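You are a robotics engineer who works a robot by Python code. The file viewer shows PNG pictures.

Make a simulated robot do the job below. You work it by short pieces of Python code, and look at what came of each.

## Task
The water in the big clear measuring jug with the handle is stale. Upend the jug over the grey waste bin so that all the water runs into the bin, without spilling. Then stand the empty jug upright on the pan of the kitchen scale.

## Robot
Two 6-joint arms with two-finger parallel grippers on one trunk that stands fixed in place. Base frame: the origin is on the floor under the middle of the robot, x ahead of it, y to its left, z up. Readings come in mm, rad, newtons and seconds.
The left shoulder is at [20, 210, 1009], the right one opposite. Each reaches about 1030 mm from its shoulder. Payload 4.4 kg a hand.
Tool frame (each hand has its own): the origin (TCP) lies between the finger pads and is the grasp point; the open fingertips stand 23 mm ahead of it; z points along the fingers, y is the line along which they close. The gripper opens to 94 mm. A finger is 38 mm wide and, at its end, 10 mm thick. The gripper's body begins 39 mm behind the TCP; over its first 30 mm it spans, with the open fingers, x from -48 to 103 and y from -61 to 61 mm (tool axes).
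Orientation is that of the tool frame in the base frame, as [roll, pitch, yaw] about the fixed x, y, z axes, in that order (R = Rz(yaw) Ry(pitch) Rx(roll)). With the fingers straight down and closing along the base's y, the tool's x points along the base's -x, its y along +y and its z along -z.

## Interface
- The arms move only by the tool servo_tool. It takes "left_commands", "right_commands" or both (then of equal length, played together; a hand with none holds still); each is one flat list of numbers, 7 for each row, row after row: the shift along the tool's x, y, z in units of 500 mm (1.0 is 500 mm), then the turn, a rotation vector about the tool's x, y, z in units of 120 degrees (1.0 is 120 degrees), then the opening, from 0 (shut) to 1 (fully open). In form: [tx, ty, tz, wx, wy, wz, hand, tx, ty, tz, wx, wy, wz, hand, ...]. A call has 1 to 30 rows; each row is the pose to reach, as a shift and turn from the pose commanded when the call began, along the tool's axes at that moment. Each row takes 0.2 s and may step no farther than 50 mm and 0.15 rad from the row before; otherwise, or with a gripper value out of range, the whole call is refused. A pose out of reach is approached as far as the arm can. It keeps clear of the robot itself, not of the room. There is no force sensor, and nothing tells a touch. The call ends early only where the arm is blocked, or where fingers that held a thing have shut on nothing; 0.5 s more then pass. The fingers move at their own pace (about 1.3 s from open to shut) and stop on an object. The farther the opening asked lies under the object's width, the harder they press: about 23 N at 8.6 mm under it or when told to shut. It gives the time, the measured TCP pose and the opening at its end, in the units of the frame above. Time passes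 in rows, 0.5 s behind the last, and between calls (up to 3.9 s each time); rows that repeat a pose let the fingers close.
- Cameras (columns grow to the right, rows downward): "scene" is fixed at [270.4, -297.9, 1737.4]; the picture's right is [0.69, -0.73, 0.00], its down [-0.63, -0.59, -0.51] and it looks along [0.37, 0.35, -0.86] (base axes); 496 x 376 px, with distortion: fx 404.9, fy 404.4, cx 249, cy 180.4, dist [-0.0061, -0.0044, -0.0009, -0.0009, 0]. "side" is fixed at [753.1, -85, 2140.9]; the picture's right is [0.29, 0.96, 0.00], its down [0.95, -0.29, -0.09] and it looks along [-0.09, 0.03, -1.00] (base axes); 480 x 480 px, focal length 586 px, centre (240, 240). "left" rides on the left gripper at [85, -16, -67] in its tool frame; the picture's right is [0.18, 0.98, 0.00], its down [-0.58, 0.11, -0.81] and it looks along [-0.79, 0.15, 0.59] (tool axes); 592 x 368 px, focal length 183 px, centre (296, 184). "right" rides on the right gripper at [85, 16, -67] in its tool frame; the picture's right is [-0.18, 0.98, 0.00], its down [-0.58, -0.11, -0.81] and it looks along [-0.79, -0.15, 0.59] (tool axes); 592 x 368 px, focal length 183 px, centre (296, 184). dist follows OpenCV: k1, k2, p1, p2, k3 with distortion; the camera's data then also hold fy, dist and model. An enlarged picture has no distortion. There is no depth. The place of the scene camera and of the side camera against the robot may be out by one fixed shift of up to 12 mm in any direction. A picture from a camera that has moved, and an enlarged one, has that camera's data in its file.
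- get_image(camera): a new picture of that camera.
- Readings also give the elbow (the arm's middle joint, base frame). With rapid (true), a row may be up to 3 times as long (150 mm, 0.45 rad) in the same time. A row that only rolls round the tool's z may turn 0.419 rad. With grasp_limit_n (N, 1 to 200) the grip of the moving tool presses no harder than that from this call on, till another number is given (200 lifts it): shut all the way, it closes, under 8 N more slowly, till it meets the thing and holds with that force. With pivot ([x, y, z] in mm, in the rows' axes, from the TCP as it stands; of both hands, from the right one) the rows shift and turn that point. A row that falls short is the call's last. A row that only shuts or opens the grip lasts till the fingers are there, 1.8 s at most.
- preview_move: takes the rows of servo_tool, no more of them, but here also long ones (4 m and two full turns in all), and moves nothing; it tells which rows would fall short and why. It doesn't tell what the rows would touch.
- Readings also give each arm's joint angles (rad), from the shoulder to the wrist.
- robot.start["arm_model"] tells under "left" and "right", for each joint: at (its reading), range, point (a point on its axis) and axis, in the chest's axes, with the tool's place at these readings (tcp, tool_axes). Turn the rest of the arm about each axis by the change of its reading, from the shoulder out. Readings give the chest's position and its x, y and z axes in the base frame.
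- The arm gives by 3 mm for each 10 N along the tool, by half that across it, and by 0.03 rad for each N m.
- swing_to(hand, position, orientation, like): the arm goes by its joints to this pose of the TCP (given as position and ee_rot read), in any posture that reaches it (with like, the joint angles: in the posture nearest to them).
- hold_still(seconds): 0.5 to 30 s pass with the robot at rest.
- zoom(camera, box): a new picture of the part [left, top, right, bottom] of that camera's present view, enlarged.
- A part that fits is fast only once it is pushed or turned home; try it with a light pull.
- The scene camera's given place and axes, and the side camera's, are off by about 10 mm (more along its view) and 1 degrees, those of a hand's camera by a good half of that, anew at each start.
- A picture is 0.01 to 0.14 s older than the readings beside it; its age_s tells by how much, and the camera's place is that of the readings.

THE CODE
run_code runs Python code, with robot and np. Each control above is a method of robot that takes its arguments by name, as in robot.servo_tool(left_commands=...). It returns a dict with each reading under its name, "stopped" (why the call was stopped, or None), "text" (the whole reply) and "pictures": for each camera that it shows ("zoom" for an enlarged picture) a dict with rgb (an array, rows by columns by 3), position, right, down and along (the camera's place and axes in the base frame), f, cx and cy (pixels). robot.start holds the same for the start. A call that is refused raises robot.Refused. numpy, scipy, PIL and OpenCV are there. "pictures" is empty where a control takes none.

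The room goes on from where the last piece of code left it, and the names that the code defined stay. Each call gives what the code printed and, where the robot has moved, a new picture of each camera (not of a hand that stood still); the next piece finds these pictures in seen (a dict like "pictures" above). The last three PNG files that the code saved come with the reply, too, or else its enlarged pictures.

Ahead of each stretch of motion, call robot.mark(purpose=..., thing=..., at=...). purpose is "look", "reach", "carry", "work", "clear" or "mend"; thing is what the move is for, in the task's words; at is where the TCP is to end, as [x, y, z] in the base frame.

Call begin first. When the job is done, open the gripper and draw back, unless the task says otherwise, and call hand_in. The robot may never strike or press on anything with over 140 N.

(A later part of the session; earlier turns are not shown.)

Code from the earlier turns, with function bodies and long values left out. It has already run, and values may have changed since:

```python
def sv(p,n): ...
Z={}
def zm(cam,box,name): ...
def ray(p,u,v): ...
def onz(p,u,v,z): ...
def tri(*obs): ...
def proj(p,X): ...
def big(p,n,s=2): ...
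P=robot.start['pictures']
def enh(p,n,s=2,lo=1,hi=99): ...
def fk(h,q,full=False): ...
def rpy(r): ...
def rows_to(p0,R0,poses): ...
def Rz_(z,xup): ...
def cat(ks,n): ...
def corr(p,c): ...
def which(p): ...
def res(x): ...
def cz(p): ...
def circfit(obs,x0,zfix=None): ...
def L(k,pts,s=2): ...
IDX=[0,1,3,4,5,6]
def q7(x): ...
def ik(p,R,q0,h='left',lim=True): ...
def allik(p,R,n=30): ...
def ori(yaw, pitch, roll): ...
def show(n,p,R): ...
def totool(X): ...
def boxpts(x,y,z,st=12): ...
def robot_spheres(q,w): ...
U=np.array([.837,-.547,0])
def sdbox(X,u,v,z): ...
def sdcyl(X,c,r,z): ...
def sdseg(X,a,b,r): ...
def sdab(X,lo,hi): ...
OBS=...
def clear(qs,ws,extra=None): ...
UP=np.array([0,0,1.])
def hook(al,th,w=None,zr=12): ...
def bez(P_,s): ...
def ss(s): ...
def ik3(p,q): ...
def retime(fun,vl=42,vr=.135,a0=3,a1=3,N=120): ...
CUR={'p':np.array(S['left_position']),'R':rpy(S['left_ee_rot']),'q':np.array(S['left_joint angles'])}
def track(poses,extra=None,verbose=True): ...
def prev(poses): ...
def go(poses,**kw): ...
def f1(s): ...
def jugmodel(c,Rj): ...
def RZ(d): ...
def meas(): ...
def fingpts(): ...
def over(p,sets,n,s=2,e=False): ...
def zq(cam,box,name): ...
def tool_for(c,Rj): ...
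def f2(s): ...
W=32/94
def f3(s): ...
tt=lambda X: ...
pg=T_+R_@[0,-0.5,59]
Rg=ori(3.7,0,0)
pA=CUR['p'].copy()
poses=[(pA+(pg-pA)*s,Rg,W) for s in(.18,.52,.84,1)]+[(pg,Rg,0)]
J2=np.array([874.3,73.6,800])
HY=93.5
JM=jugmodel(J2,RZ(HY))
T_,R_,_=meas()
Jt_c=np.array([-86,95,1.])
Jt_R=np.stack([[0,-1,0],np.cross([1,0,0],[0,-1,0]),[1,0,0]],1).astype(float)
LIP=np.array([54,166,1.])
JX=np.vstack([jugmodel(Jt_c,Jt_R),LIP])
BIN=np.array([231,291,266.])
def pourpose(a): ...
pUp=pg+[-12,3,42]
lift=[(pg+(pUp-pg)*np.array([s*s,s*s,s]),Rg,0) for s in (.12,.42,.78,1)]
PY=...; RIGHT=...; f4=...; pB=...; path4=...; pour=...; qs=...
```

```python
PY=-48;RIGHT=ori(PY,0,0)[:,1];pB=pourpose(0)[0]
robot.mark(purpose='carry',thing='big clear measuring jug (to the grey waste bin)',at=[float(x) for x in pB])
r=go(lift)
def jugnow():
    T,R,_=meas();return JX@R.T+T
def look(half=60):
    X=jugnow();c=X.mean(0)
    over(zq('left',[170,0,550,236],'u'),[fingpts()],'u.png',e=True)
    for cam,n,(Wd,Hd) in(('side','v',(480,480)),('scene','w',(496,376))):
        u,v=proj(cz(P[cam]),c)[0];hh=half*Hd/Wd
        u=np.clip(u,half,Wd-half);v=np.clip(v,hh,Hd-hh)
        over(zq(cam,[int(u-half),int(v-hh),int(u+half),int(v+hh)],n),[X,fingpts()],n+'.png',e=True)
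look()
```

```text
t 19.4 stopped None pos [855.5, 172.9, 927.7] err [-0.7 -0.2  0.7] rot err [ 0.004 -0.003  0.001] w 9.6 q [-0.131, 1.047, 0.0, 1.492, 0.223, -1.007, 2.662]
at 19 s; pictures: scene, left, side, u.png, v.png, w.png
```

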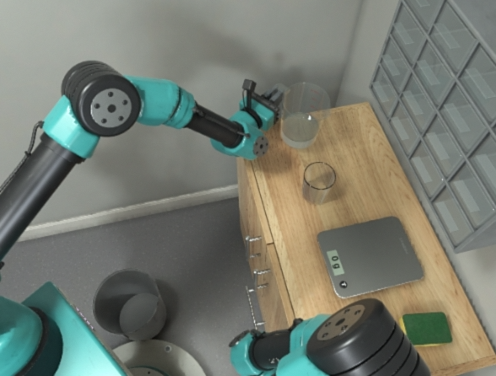

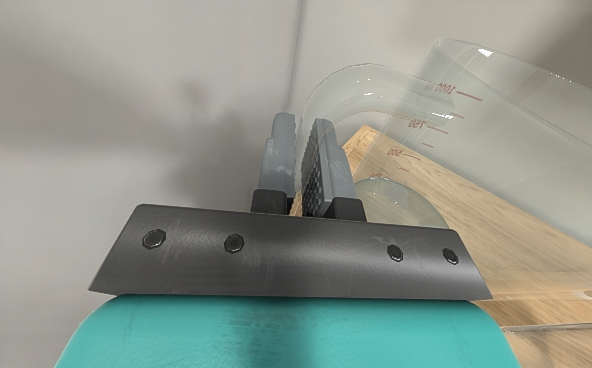

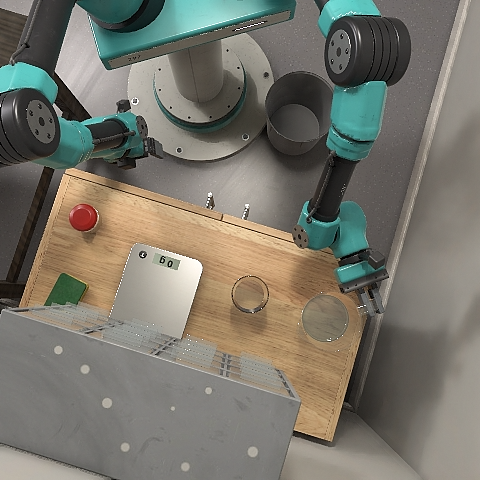

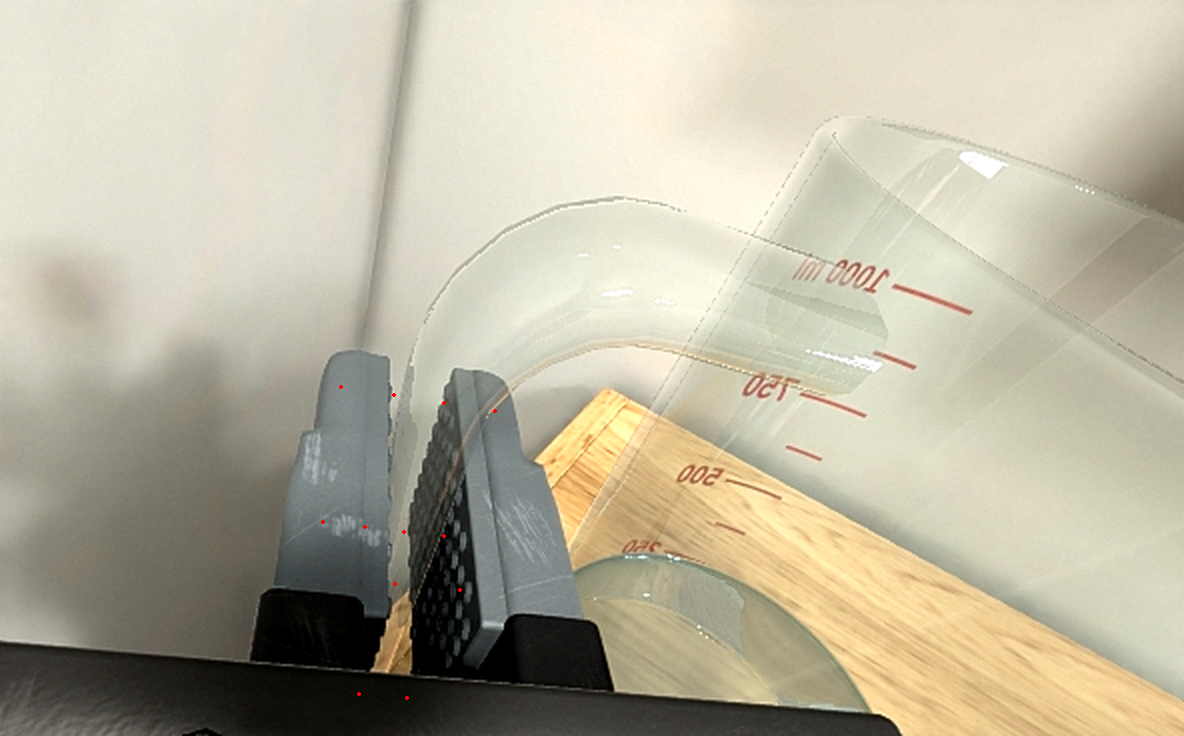

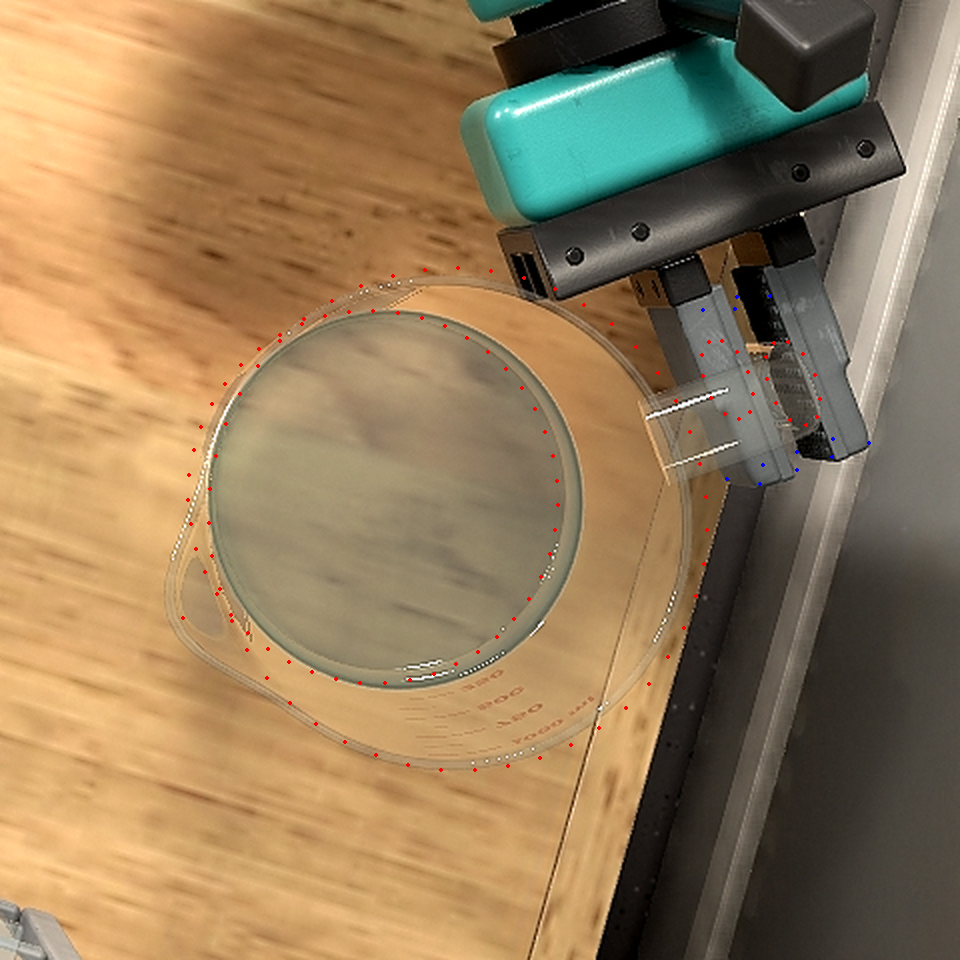

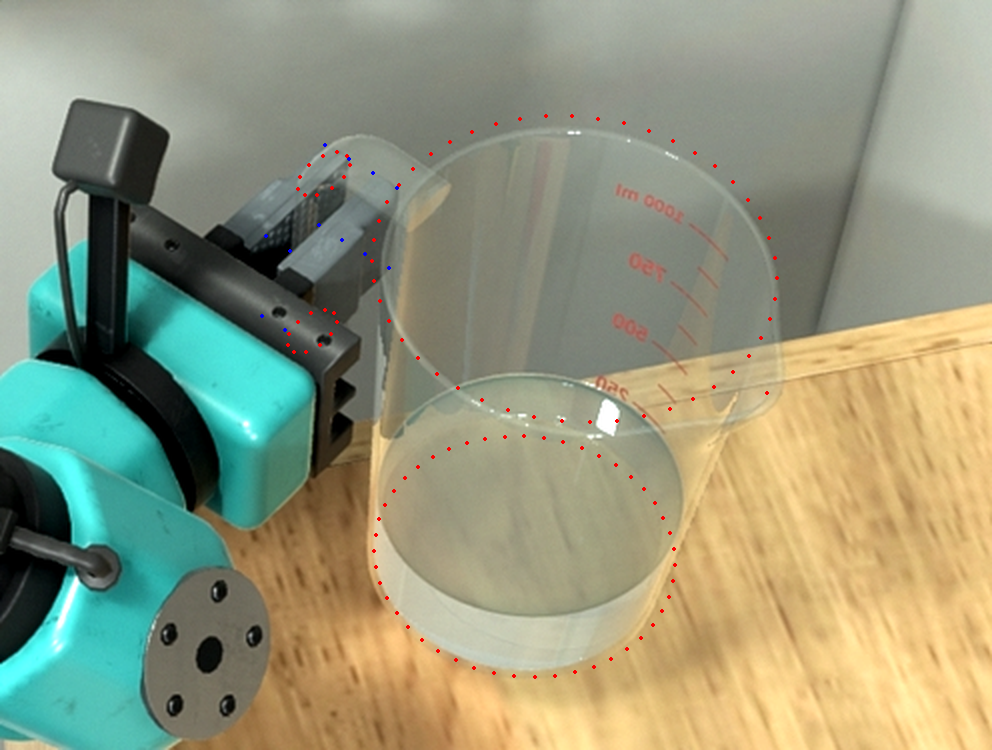

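```python
LIP=np.array([52,168,1.])
pB=pourpose(25)[0]
def f4(s):
    return bez([pUp,pUp+[-200,100,25],[480,400,940],[400,420,640],pB],s),ori(3.7+(PY-3.7)*ss((s-.1)/.9),0,25*np.clip((s-.72)/.28,0,1)**2),0
path4=retime(f4,vl=40,a0=4,a1=4);track(path4,extra=JX,verbose=False)
pv=robot.preview_move(left_commands=rows_to(CUR['p'],CUR['R'],path4))['text'];print(pv)
if 'every row' in pv:
    robot.mark(purpose='carry',thing='big clear measuring jug (to the grey waste bin)',at=[float(x) for x in pB])
    r=go(path4);look(70)
```

```text
rows 26 maxerr 0.0 max dq [0.116 0.076 0.12  0.181 0.068 0.058]
{'counter': (40, 'jug', 7), 'pulls': (141, 'jug', 7), 'unit': (109, 'jug', 0), 'wall': (97, 'elb', 17), 'glass': (74, 'jug', 1), 'bin': (48, 'jug', 25)}
every row is in reach
t 24.8 stopped None pos [370.8, 418.2, 455.1] err [-1.5 -1.4  0.2] rot err [-0.002 -0.008 -0.   ] w 9.7 q [1.196, 1.546, 0.0, 1.632, -1.997, -1.302, 2.428]
at 25 s; pictures: scene, left, side, u.png, v.png, w.png
```

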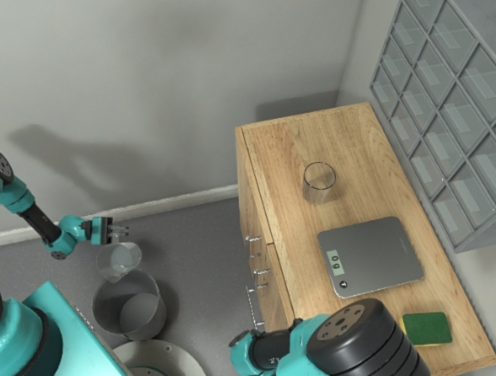

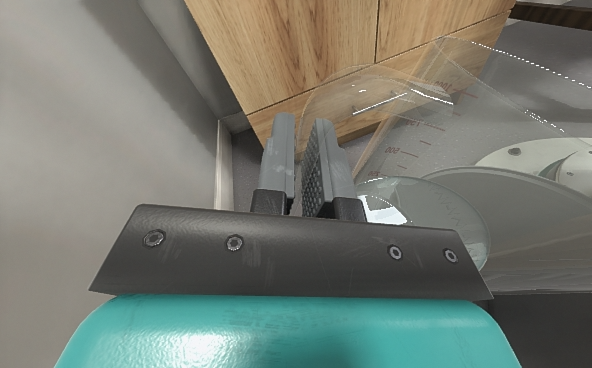

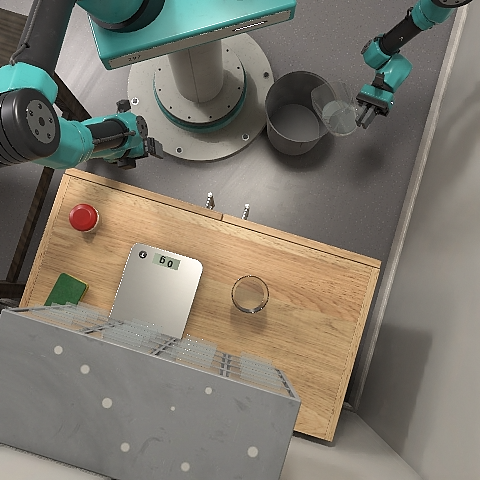

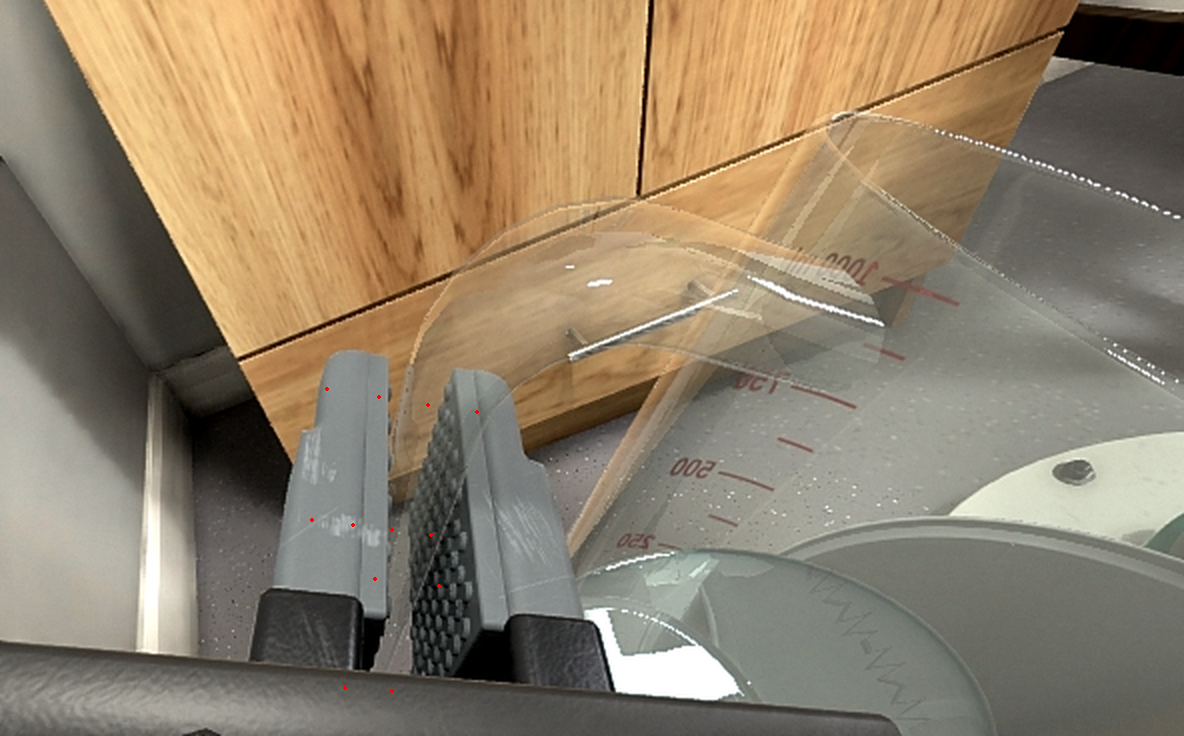

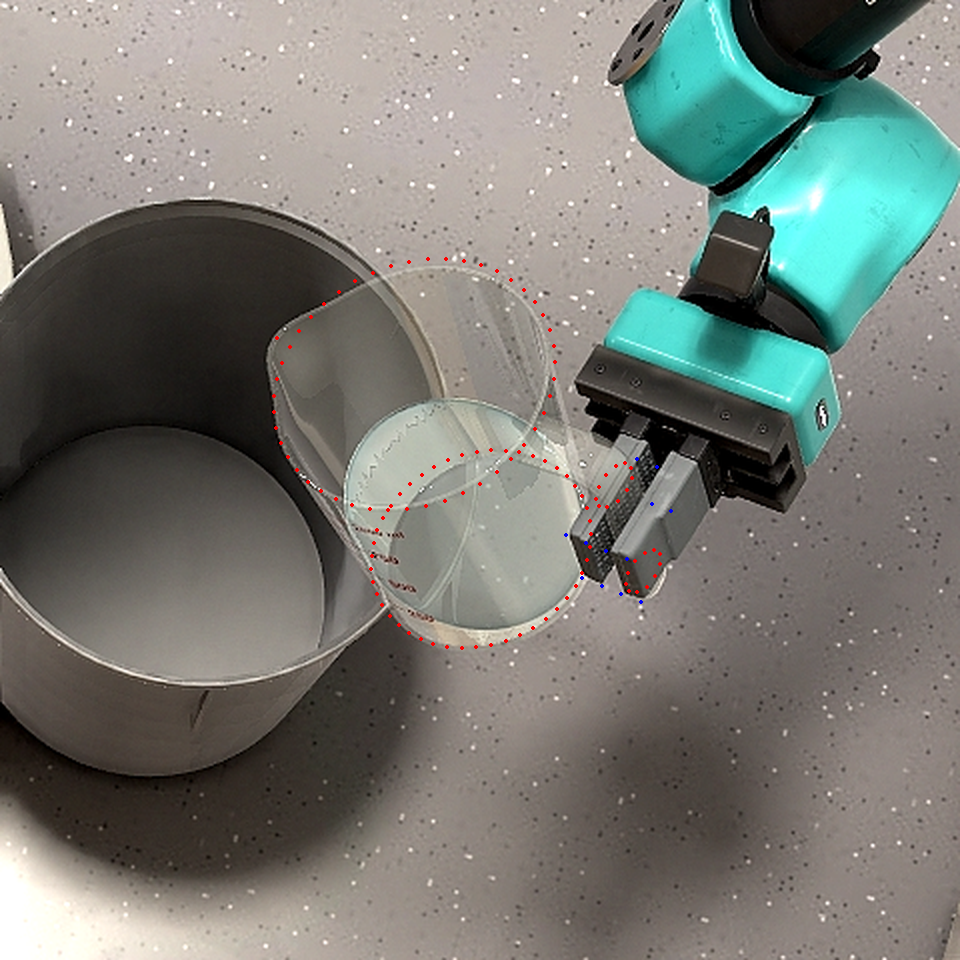

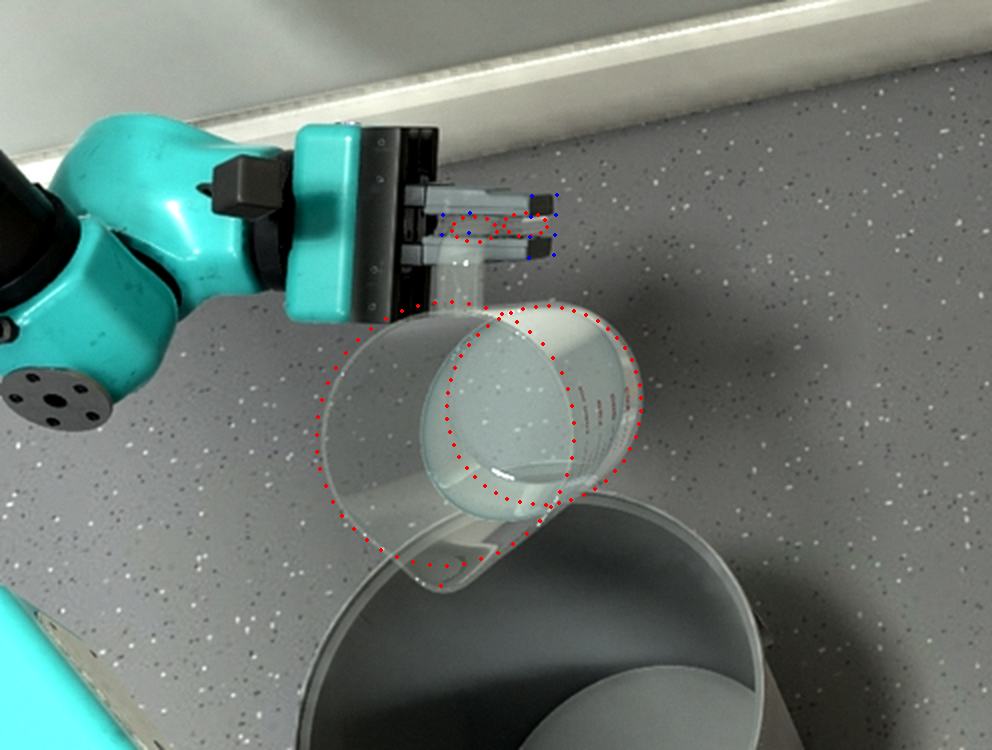

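```python
print('spout',tri(*L('v',[(273,337)]),*L('w',[(442,593)])))
def pourpose(a):
    R=ori(PY,0,a)
    lip=BIN+RIGHT*np.interp(a,[0,25,58,85,100,125,180],[-15,-17,-28,-28,-20,0,40])+UP*np.interp(a,[0,25,50,60,70,90,125,180],[195,165,112,90,72,55,60,105])
    return lip-R@LIP,R,0
angs=[29,36,43,50,55,58.5,61,63,65,67,69,71,73.5,76,79,82.5,87,93,100,108,116,124,132,140,148,156,163,168,171,172]
pour=[pourpose(a) for a in angs];track(pour,extra=JX,verbose=False)
pv=robot.preview_move(left_commands=rows_to(CUR['p'],CUR['R'],pour))['text'];print(pv)
if 'every row' in pv:
    robot.mark(purpose='work',thing='big clear measuring jug (upend it over the grey waste bin)',at=[float(x) for x in pour[-1][0]])
    r=go(pour);look(70)
```

```text
spout (array([241.1, 300.4, 429.7]), [0.2, 0.2])
rows 30 maxerr 0.0 max dq [0.083 0.043 0.05  0.096 0.058 0.196]
{'wall': (132, 'elb', 2), 'bin': (41, 'jug', 2), 'col': (58, 'body', 29), 'trunk': (80, 'fore', 24)}
every row is in reach
t 31.3 stopped None pos [86.5, 161.4, 439.7] err [-0.2 -1.   0.4] rot err [-0.003  0.003  0.002] w 9.4 q [1.979, 1.847, 0.0, 1.962, -2.594, -0.709, -0.436]
at 33 s; pictures: scene, left, side, u.png, v.png, w.png
```

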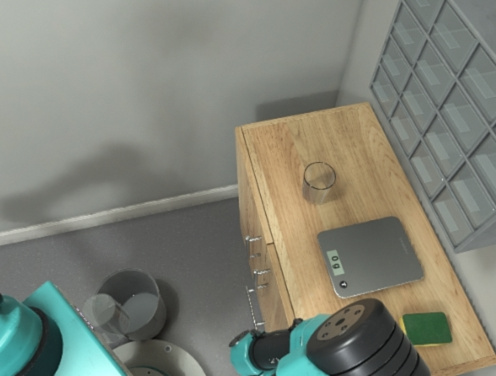

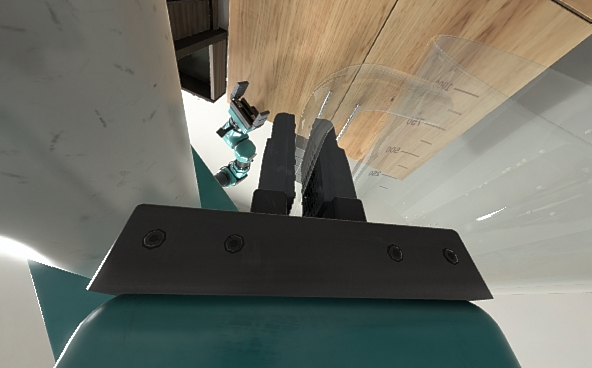

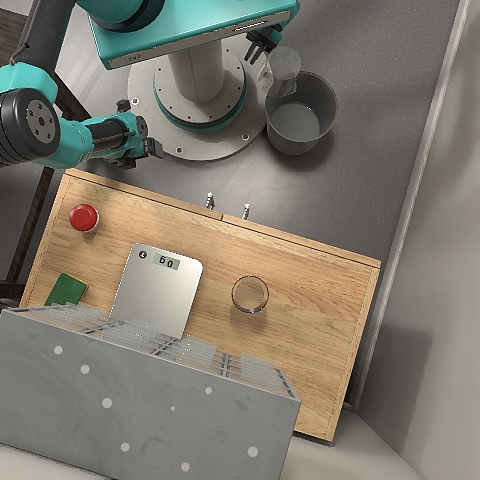

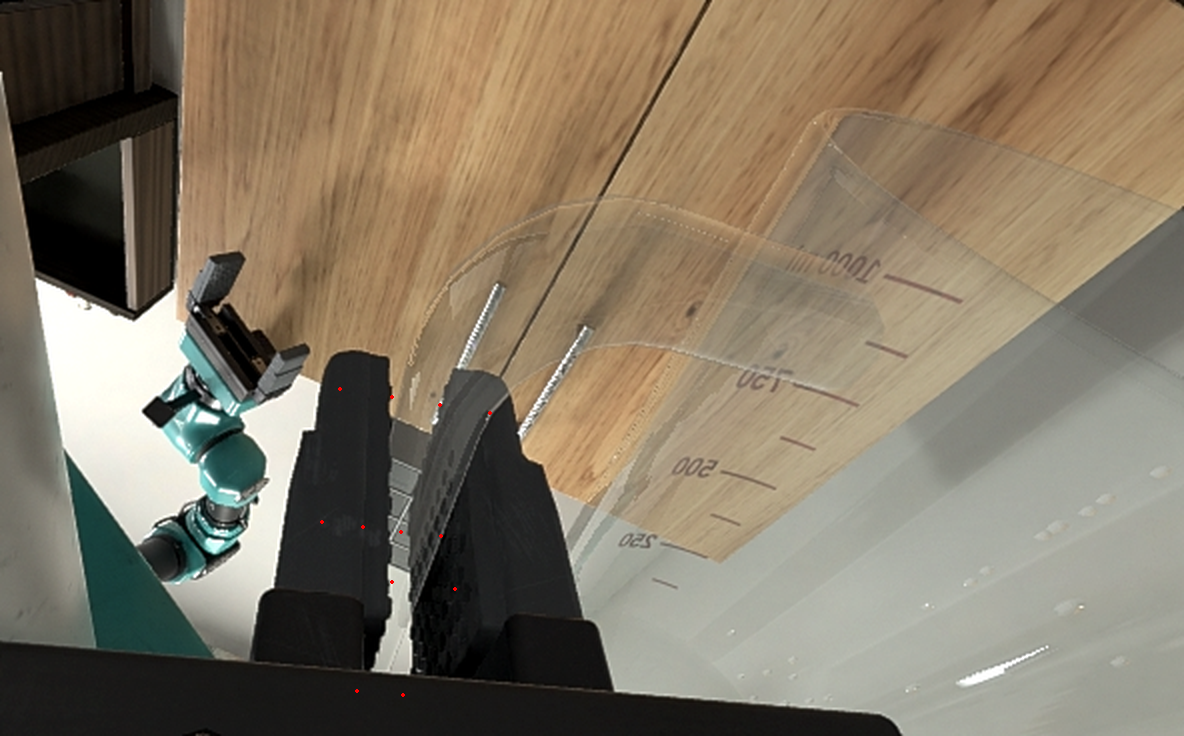

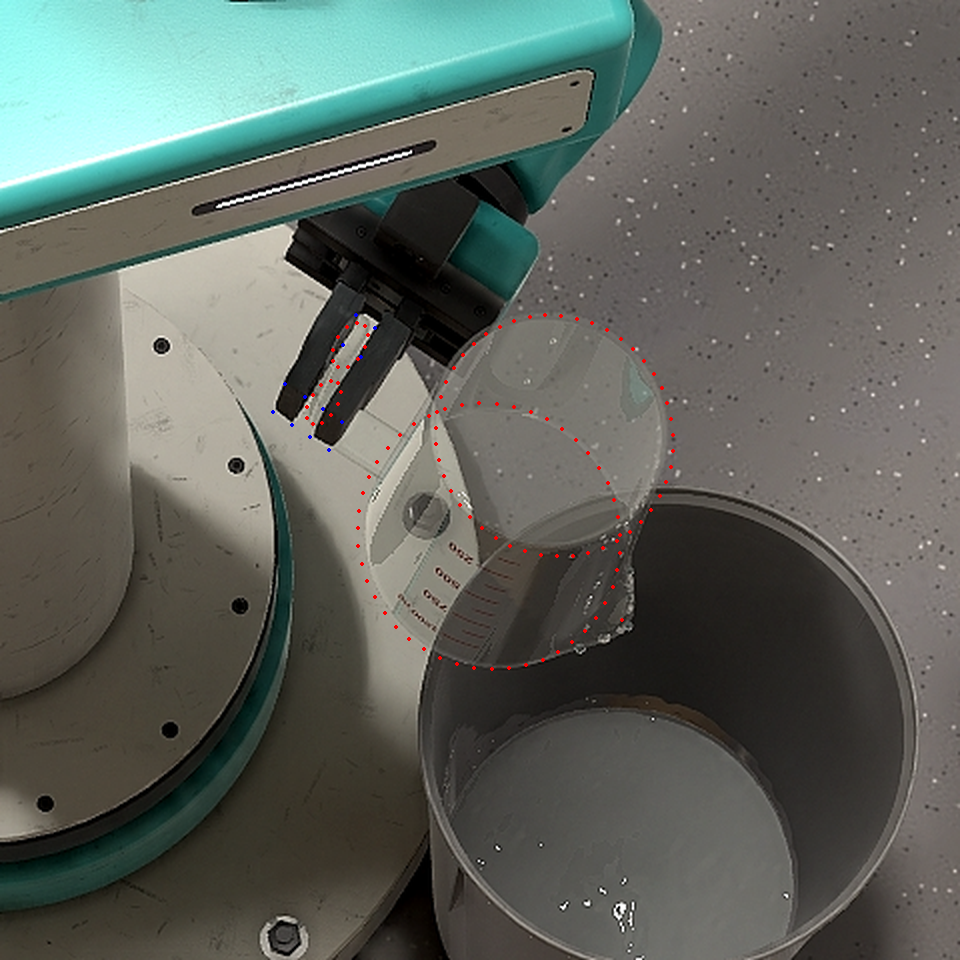

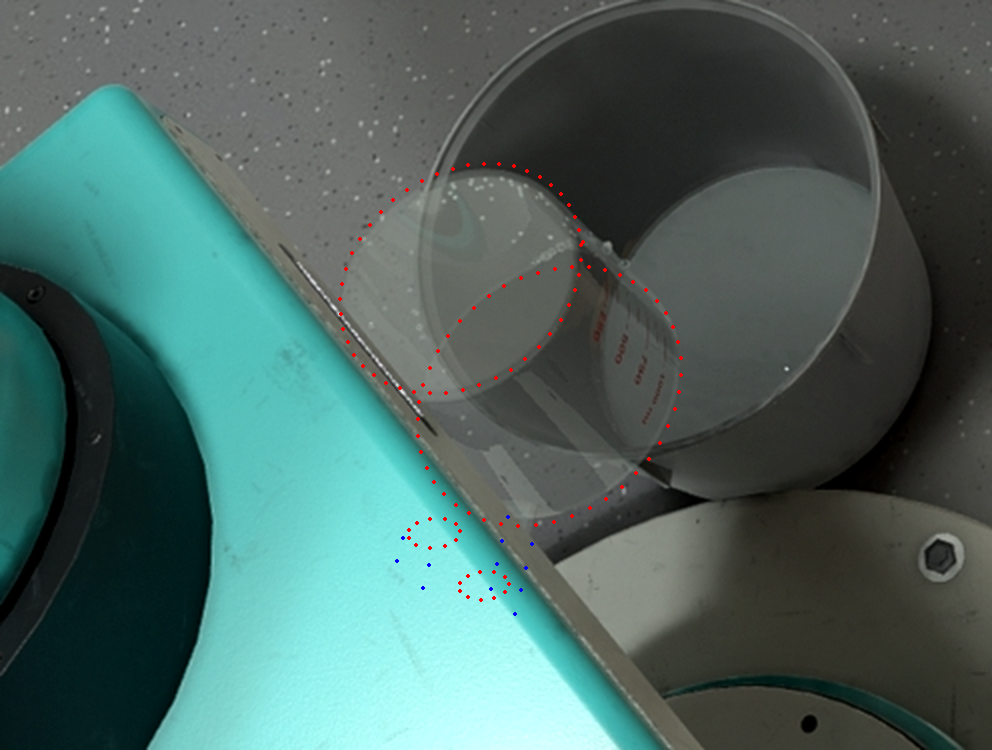

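```python
robot.hold_still(seconds=2)
p=zq('side',[250,40,350,140],'v');big(p,'v.png')
p=zq('scene',[60,250,200,356],'w');big(p,'w.png')
PAN=np.array([717,-267,818.])+12*U
RS=ori(-10,0,-1);pS=PAN-RS@np.array([-87.5,93.5,1]);print(pS)
back=[pourpose(a) for a in (169,163,155,147,139,131,123,115,107,99,91,83)]
pC=back[-1][0];pAb=pS+[0,0,30]
def f5(s):
    return bez([pC,pC+[130,110,20],[560,300,800],[560,100,1080],[600,-130,960],pAb],s),ori(PY+(-10-PY)*ss(s/.8),0,-1+84*(1-np.clip(s/.42,0,1))**1.6),0
path5=retime(f5,vl=45,a0=0,a1=4);qs=track(back+path5,extra=JX)
print(clear(qs[13:],[10]*40,JX))
```

```text
[ 742.558 -179.821  903.855]
[[  91.37  166.62  445.1     1.95    1.83    1.98   -2.55   -0.71   -0.41    0.  ]
 [ 101.7   175.92  455.94    1.9     1.8     2.03   -2.47   -0.72   -0.36    0.  ]
 [ 117.3   189.97  468.67    1.82    1.75    2.08   -2.36   -0.75   -0.28    0.  ]
 [ 134.78  205.71  479.11    1.73    1.71    2.11   -2.27   -0.8    -0.19    0.  ]
 [ 153.89  222.92  486.92    1.65    1.67    2.13   -2.19   -0.85   -0.06    0.  ]
 [ 174.34  241.33  491.82    1.58    1.63    2.13   -2.14   -0.91    0.08    0.  ]
 [ 195.93  260.77  494.93    1.51    1.6     2.12   -2.09   -0.97    0.25    0.  ]
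 [ 218.54  281.12  498.81    1.44    1.56    2.1    -2.06   -1.02    0.42    0.  ]
 [ 241.49  301.79  499.29    1.39    1.53    2.07   -2.03   -1.07    0.61    0.  ]
 [ 264.23  322.26  496.35    1.34    1.52    2.02   -2.02   -1.12    0.81    0.  ]
 [ 285.22  341.17  490.02    1.3     1.51    1.96   -2.01   -1.16    1.01    0.  ]
 [ 304.71  358.71  487.36    1.27    1.5     1.91   -2.     -1.19    1.2     0.  ]
 [ 320.27  370.34  491.29    1.25    1.49    1.89   -1.98   -1.21    1.36    0.  ]
 [ 336.24  379.22  498.43    1.22    1.47    1.88   -1.96   -1.23    1.52    0.  ]
 [ 352.58  385.25  508.87    1.19    1.44    1.89   -1.92   -1.25    1.66    0.  ]
 [ 369.27  388.3   522.74    1.15    1.41    1.91   -1.88   -1.26    1.79    0.  ]
 [ 386.27  388.2   540.18    1.11    1.38    1.94   -1.82   -1.28    1.92    0.  ]
 [ 403.56  384.71  561.37    1.06    1.34    1.99   -1.75   -1.29    2.03    0.  ]
 [ 421.15  377.49  586.55    1.01    1.3     2.05   -1.67   -1.31    2.14    0.  ]
 [ 439.13  366.02  616.14    0.94    1.25    2.12   -1.56   -1.34    2.23    0.  ]
 [ 457.48  349.59  650.46    0.86    1.19    2.2    -1.44   -1.38    2.33    0.  ]
 [ 474.37  329.73  685.77    0.76    1.14    2.28   -1.31   -1.43    2.41    0.  ]
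 [ 489.53  307.49  720.45    0.66    1.09    2.35   -1.17   -1.49    2.48    0.  ]
 [ 503.33  283.12  754.26    0.54    1.04    2.41   -1.02   -1.55    2.55    0.  ]
 [ 516.06  256.76  786.98    0.41    1.      2.46   -0.87   -1.61    2.6     0.  ]
 [ 527.96  228.45  818.35    0.28    0.96    2.49   -0.7    -1.66    2.64    0.  ]
 [ 539.28  198.2   848.07    0.13    0.93    2.5    -0.51   -1.68    2.69    0.  ]
 [ 550.27  165.97  875.78   -0.01    0.91    2.48   -0.33   -1.68    2.75    0.  ]
 [ 561.19  131.73  900.97   -0.15    0.88    2.45   -0.15   -1.66    2.8     0.  ]
 [ 572.38   95.5   923.07   -0.27    0.87    2.4     0.01   -1.6     2.82    0.  ]
 [ 584.26   57.4   941.32   -0.38    0.87    2.33    0.15   -1.54    2.83    0.  ]
 [ 597.36   17.79  954.92   -0.47    0.88    2.24    0.27   -1.48    2.81    0.  ]
 [ 612.34  -22.63  963.05   -0.54    0.91    2.13    0.36   -1.41    2.78    0.  ]
 [ 630.01  -62.71  965.21   -0.59    0.95    2.02    0.43   -1.35    2.74    0.  ]
 [ 651.3  -100.87  961.52   -0.62    1.      1.89    0.47   -1.29    2.7     0.  ]
 [ 677.33 -135.12  953.06   -0.63    1.07    1.75    0.5    -1.23    2.66    0.  ]
 [ 701.93 -157.77  944.53   -0.63    1.12    1.64    0.51   -1.17    2.63    0.  ]
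 [ 722.48 -171.    938.39   -0.62    1.16    1.55    0.51   -1.13    2.61    0.  ]
 [ 736.54 -177.56  935.04   -0.62    1.19    1.49    0.51   -1.1     2.59    0.  ]
 [ 742.56 -179.82  933.85   -0.61    1.2     1.46    0.51   -1.08    2.58    0.  ]]
rows 40 maxerr 0.0 max dq [0.143 0.065 0.138 0.183 0.066 0.199]
{'counter': (40, 'jug', 29), 'pulls': (48, 'jug', 27), 'unit': (66, 'jug', 36), 'wall': (97, 'elb', 19), 'back': (126, 'jug', 39), 'glass': (35, 'body', 39), 'jar': (78, 'fore', 39), 'bin': (55, 'jug', 9), 'col': (62, 'body', 0), 'trunk': (80, 'fore', 3), 'rarm': (38, 'j6', 35)}
{'counter': (40, 'jug', 17), 'pulls': (48, 'jug', 15), 'unit': (66, 'jug', 24), 'wall': (97, 'elb', 7), 'back': (126, 'jug', 27), 'glass': (35, 'body', 27), 'jar': (78, 'fore', 27), 'bin': (75, 'jug', 0), 'trunk': (144, 'body', 0), 'rarm': (38, 'j6', 23)}
at 35 s; pictures: scene, side, v.png, w.png
```

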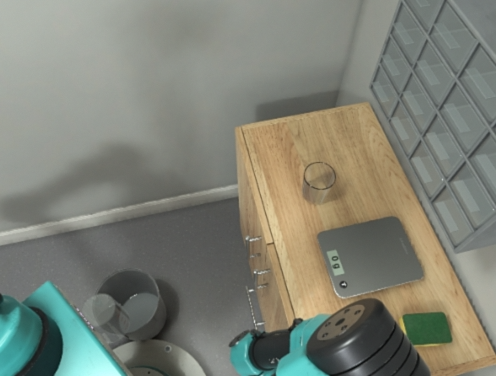

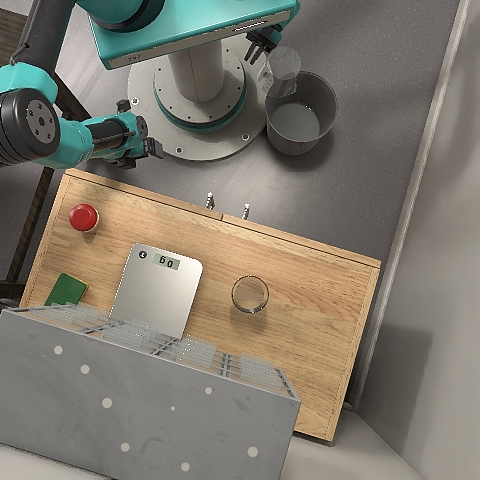

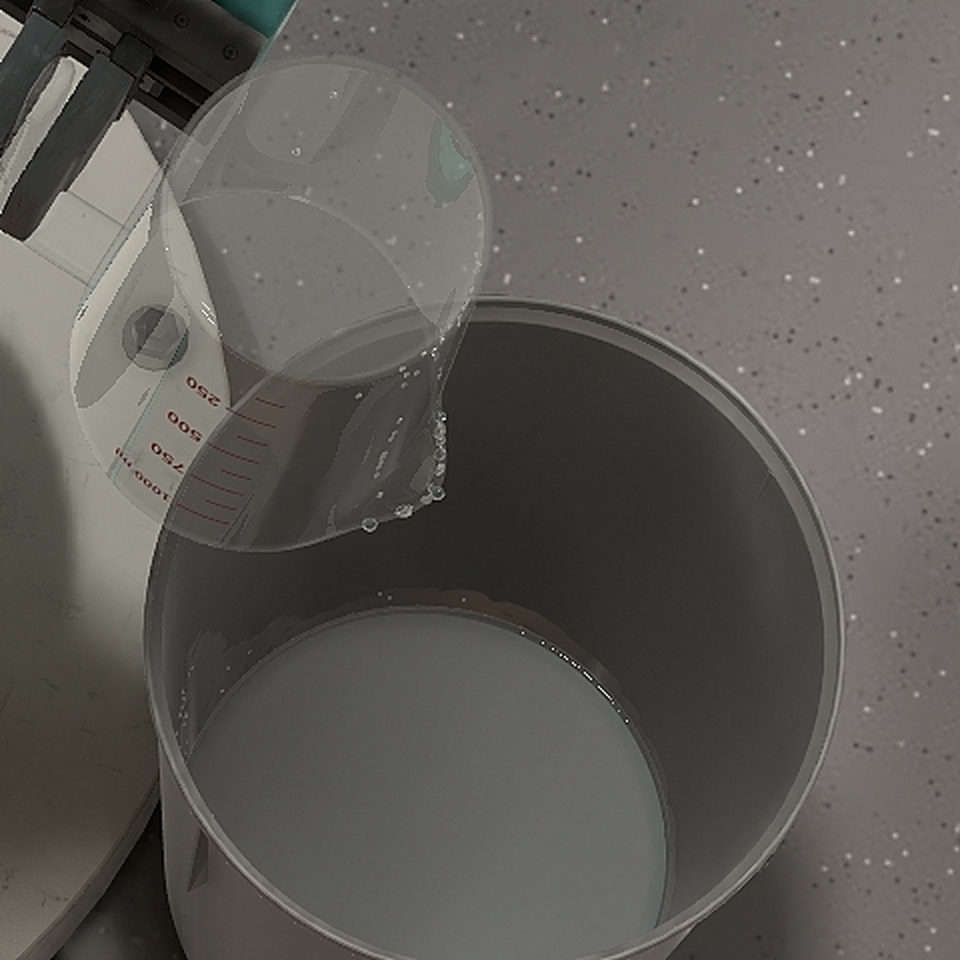

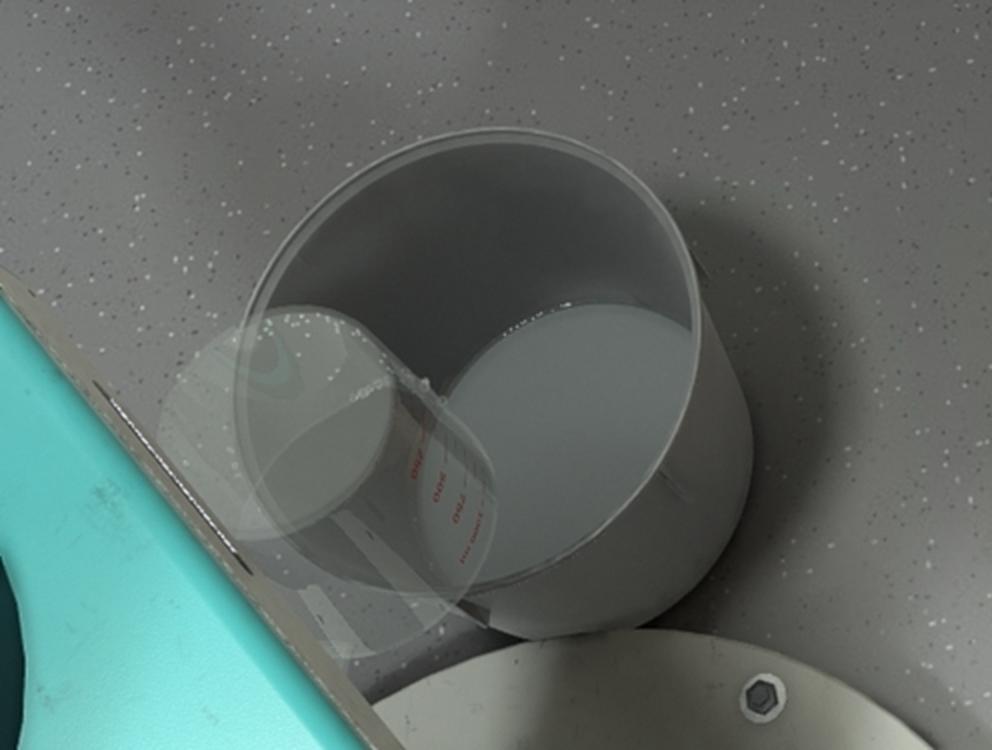

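```python
back=[pourpose(a) for a in (169,163,155,147,139,131,123,115,107,99,91,83,75,67,59,53,50)]
pC=back[-1][0];pAb=pS+[0,0,22]
def f5(s):
    return bez([pC,pC+[50,10,110],[540,300,860],[570,110,1060],[640,-150,975],pAb],s),ori(PY+(-10-PY)*ss(s/.8),0,-1+51*(1-np.clip(s/.36,0,1))**1.5),0
path5=retime(f5,vl=44,a0=3,a1=4);qs=track(back+path5,extra=JX,verbose=False);print(np.max(qs,0),len(path5))
pv=robot.preview_move(left_commands=rows_to(CUR['p'],CUR['R'],back[4::4]+path5[-26:]))['text'];print(pv)
cl=clear(qs,[10]*len(qs),JX)
if 'every row' in pv and min(v[0] for v in cl.values())>=30:
    robot.mark(purpose='work',thing='big clear measuring jug (turn it back over the grey waste bin)',at=[float(x) for x in pC])
    r=go(back)
    if r['stopped'] is None:
        robot.mark(purpose='carry',thing='empty jug (onto the pan of the kitchen scale)',at=[float(x) for x in pS])
        r=go(path5)
    look(75)
```

```text
rows 44 maxerr 0.0 max dq [0.145 0.068 0.132 0.185 0.062 0.199]
{'counter': (41, 'jug', 43), 'pulls': (63, 'jug', 31), 'unit': (63, 'jug', 39), 'wall': (96, 'elb', 23), 'back': (126, 'jug', 43), 'glass': (34, 'body', 43), 'jar': (75, 'j6', 43), 'bin': (45, 'jug', 16), 'col': (62, 'body', 0), 'trunk': (80, 'fore', 3), 'rarm': (45, 'fore', 39)}
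[ 1.979  1.847  0.     2.525  0.51  -0.709  2.823] 27
every row is in reach
t 38.7 stopped None pos [358.1, 408.5, 472.7] err [-0.9  0.9 -0.6] rot err [ 0.003 -0.     0.   ] w 9.4 q [1.204, 1.508, 0.0, 1.73, -1.983, -1.272, 1.936]
t 44.3 stopped None pos [742.2, -181.6, 924.8] err [-0.4 -1.8 -1.1] rot err [ 0.007  0.002 -0.001] w 9.4 q [-0.613, 1.213, 0.0, 1.456, 0.511, -1.087, 2.581]
at 44 s; pictures: scene, left, side, u.png, v.png, w.png
```

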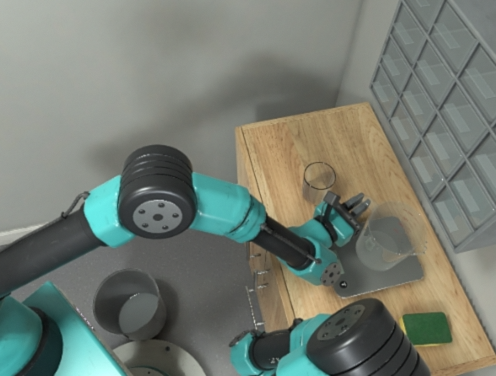

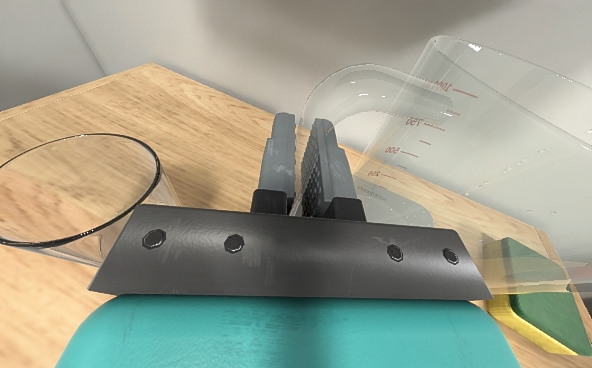

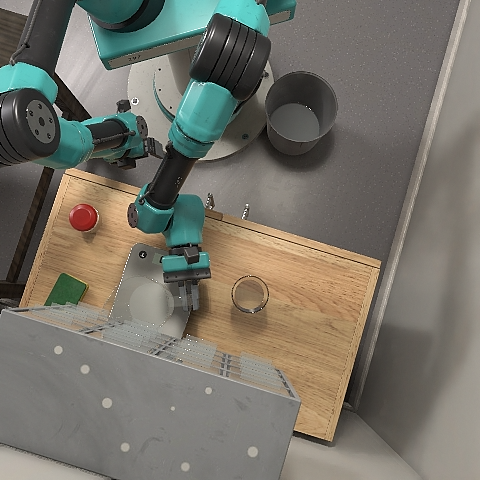

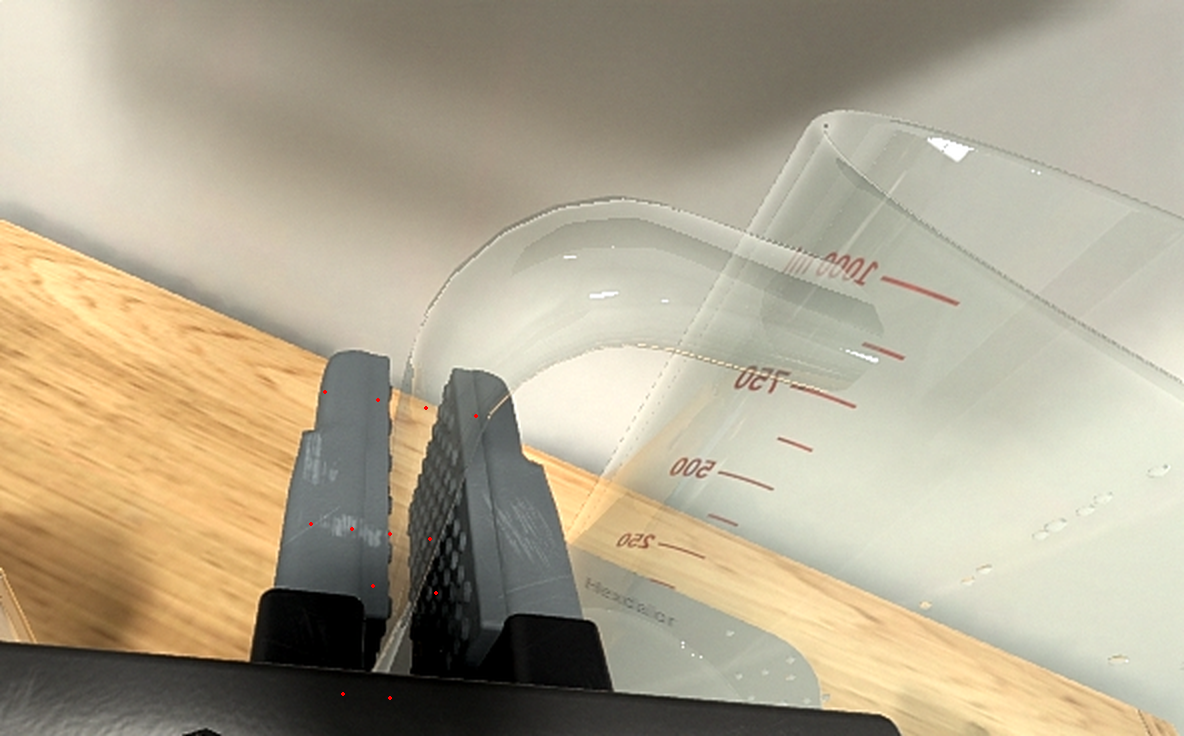

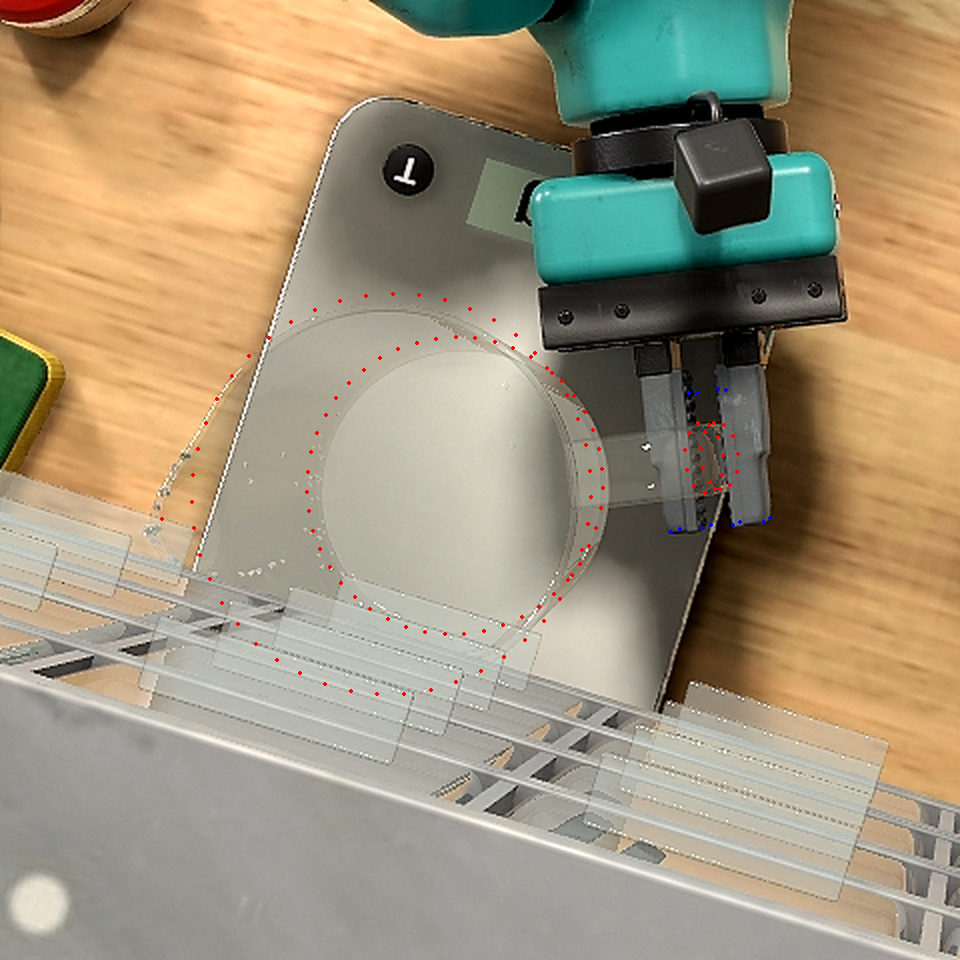

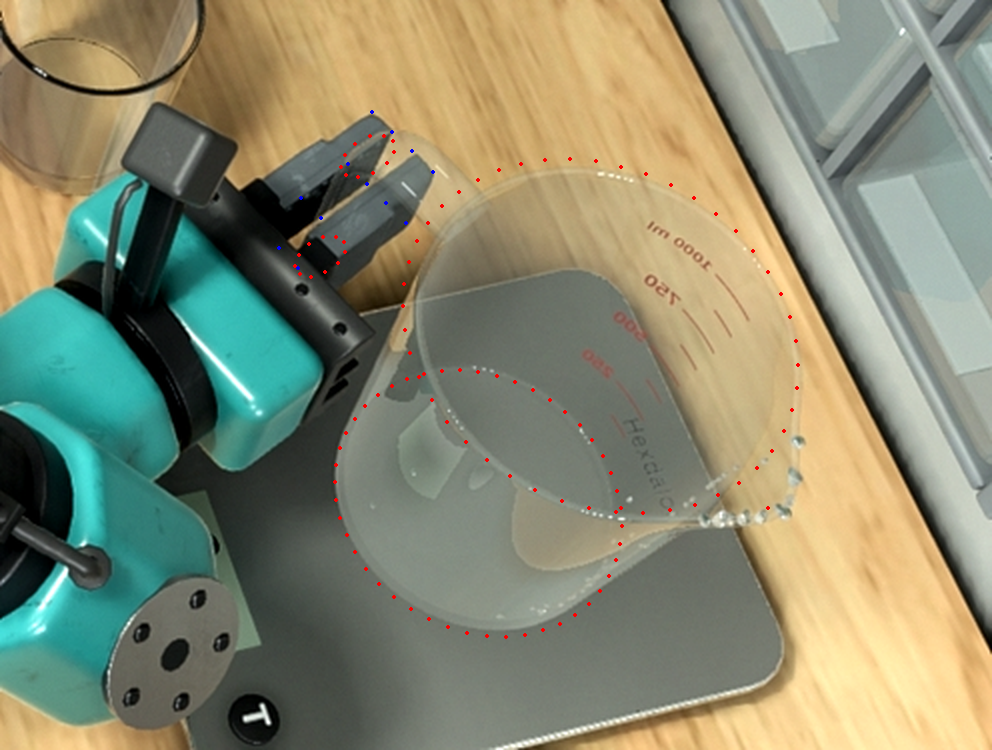

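```python
pA=CUR['p'].copy();pD=pA+[-1,1,-21.5]
robot.mark(purpose='carry',thing='empty jug (onto the pan of the kitchen scale)',at=[float(x) for x in pD])
r=go([(pA+(pD-pA)*s,RS,0) for s in(.2,.55,.82,.95,1)]);look(75)
p1=pD-RS[:,2]*48;pF=np.array([590,-30,950.])
def f6(s): return bez([p1,p1-RS[:,2]*70,pF],s),RS,W+(1-W)*ss(s)
ret=[(pD,RS,W),(pD-RS[:,2]*8,RS,W),(pD-RS[:,2]*25,RS,W),(p1,RS,W)]+retime(f6,vl=34,a0=1,a1=3)
track(ret,verbose=False)
```

```text
t 45.7 stopped None pos [743.4, -178.5, 904.3] err [ 1.8  0.3 -0.1] rot err [-0.011  0.004 -0.   ] w 9.4 q [-0.6, 1.244, 0.0, 1.456, 0.489, -1.112, 2.623]
rows 12 maxerr 0.0 max dq [0.024 0.049 0.111 0.026 0.065 0.034]
{'counter': (38, 'body', 0), 'pulls': (83, 'body', 4), 'unit': (109, 'body', 0), 'glass': (34, 'body', 0), 'jar': (66, 'fore', 2), 'rarm': (5, 'fore', 6)}
at 46 s; pictures: scene, left, side, u.png, v.png, w.png
```

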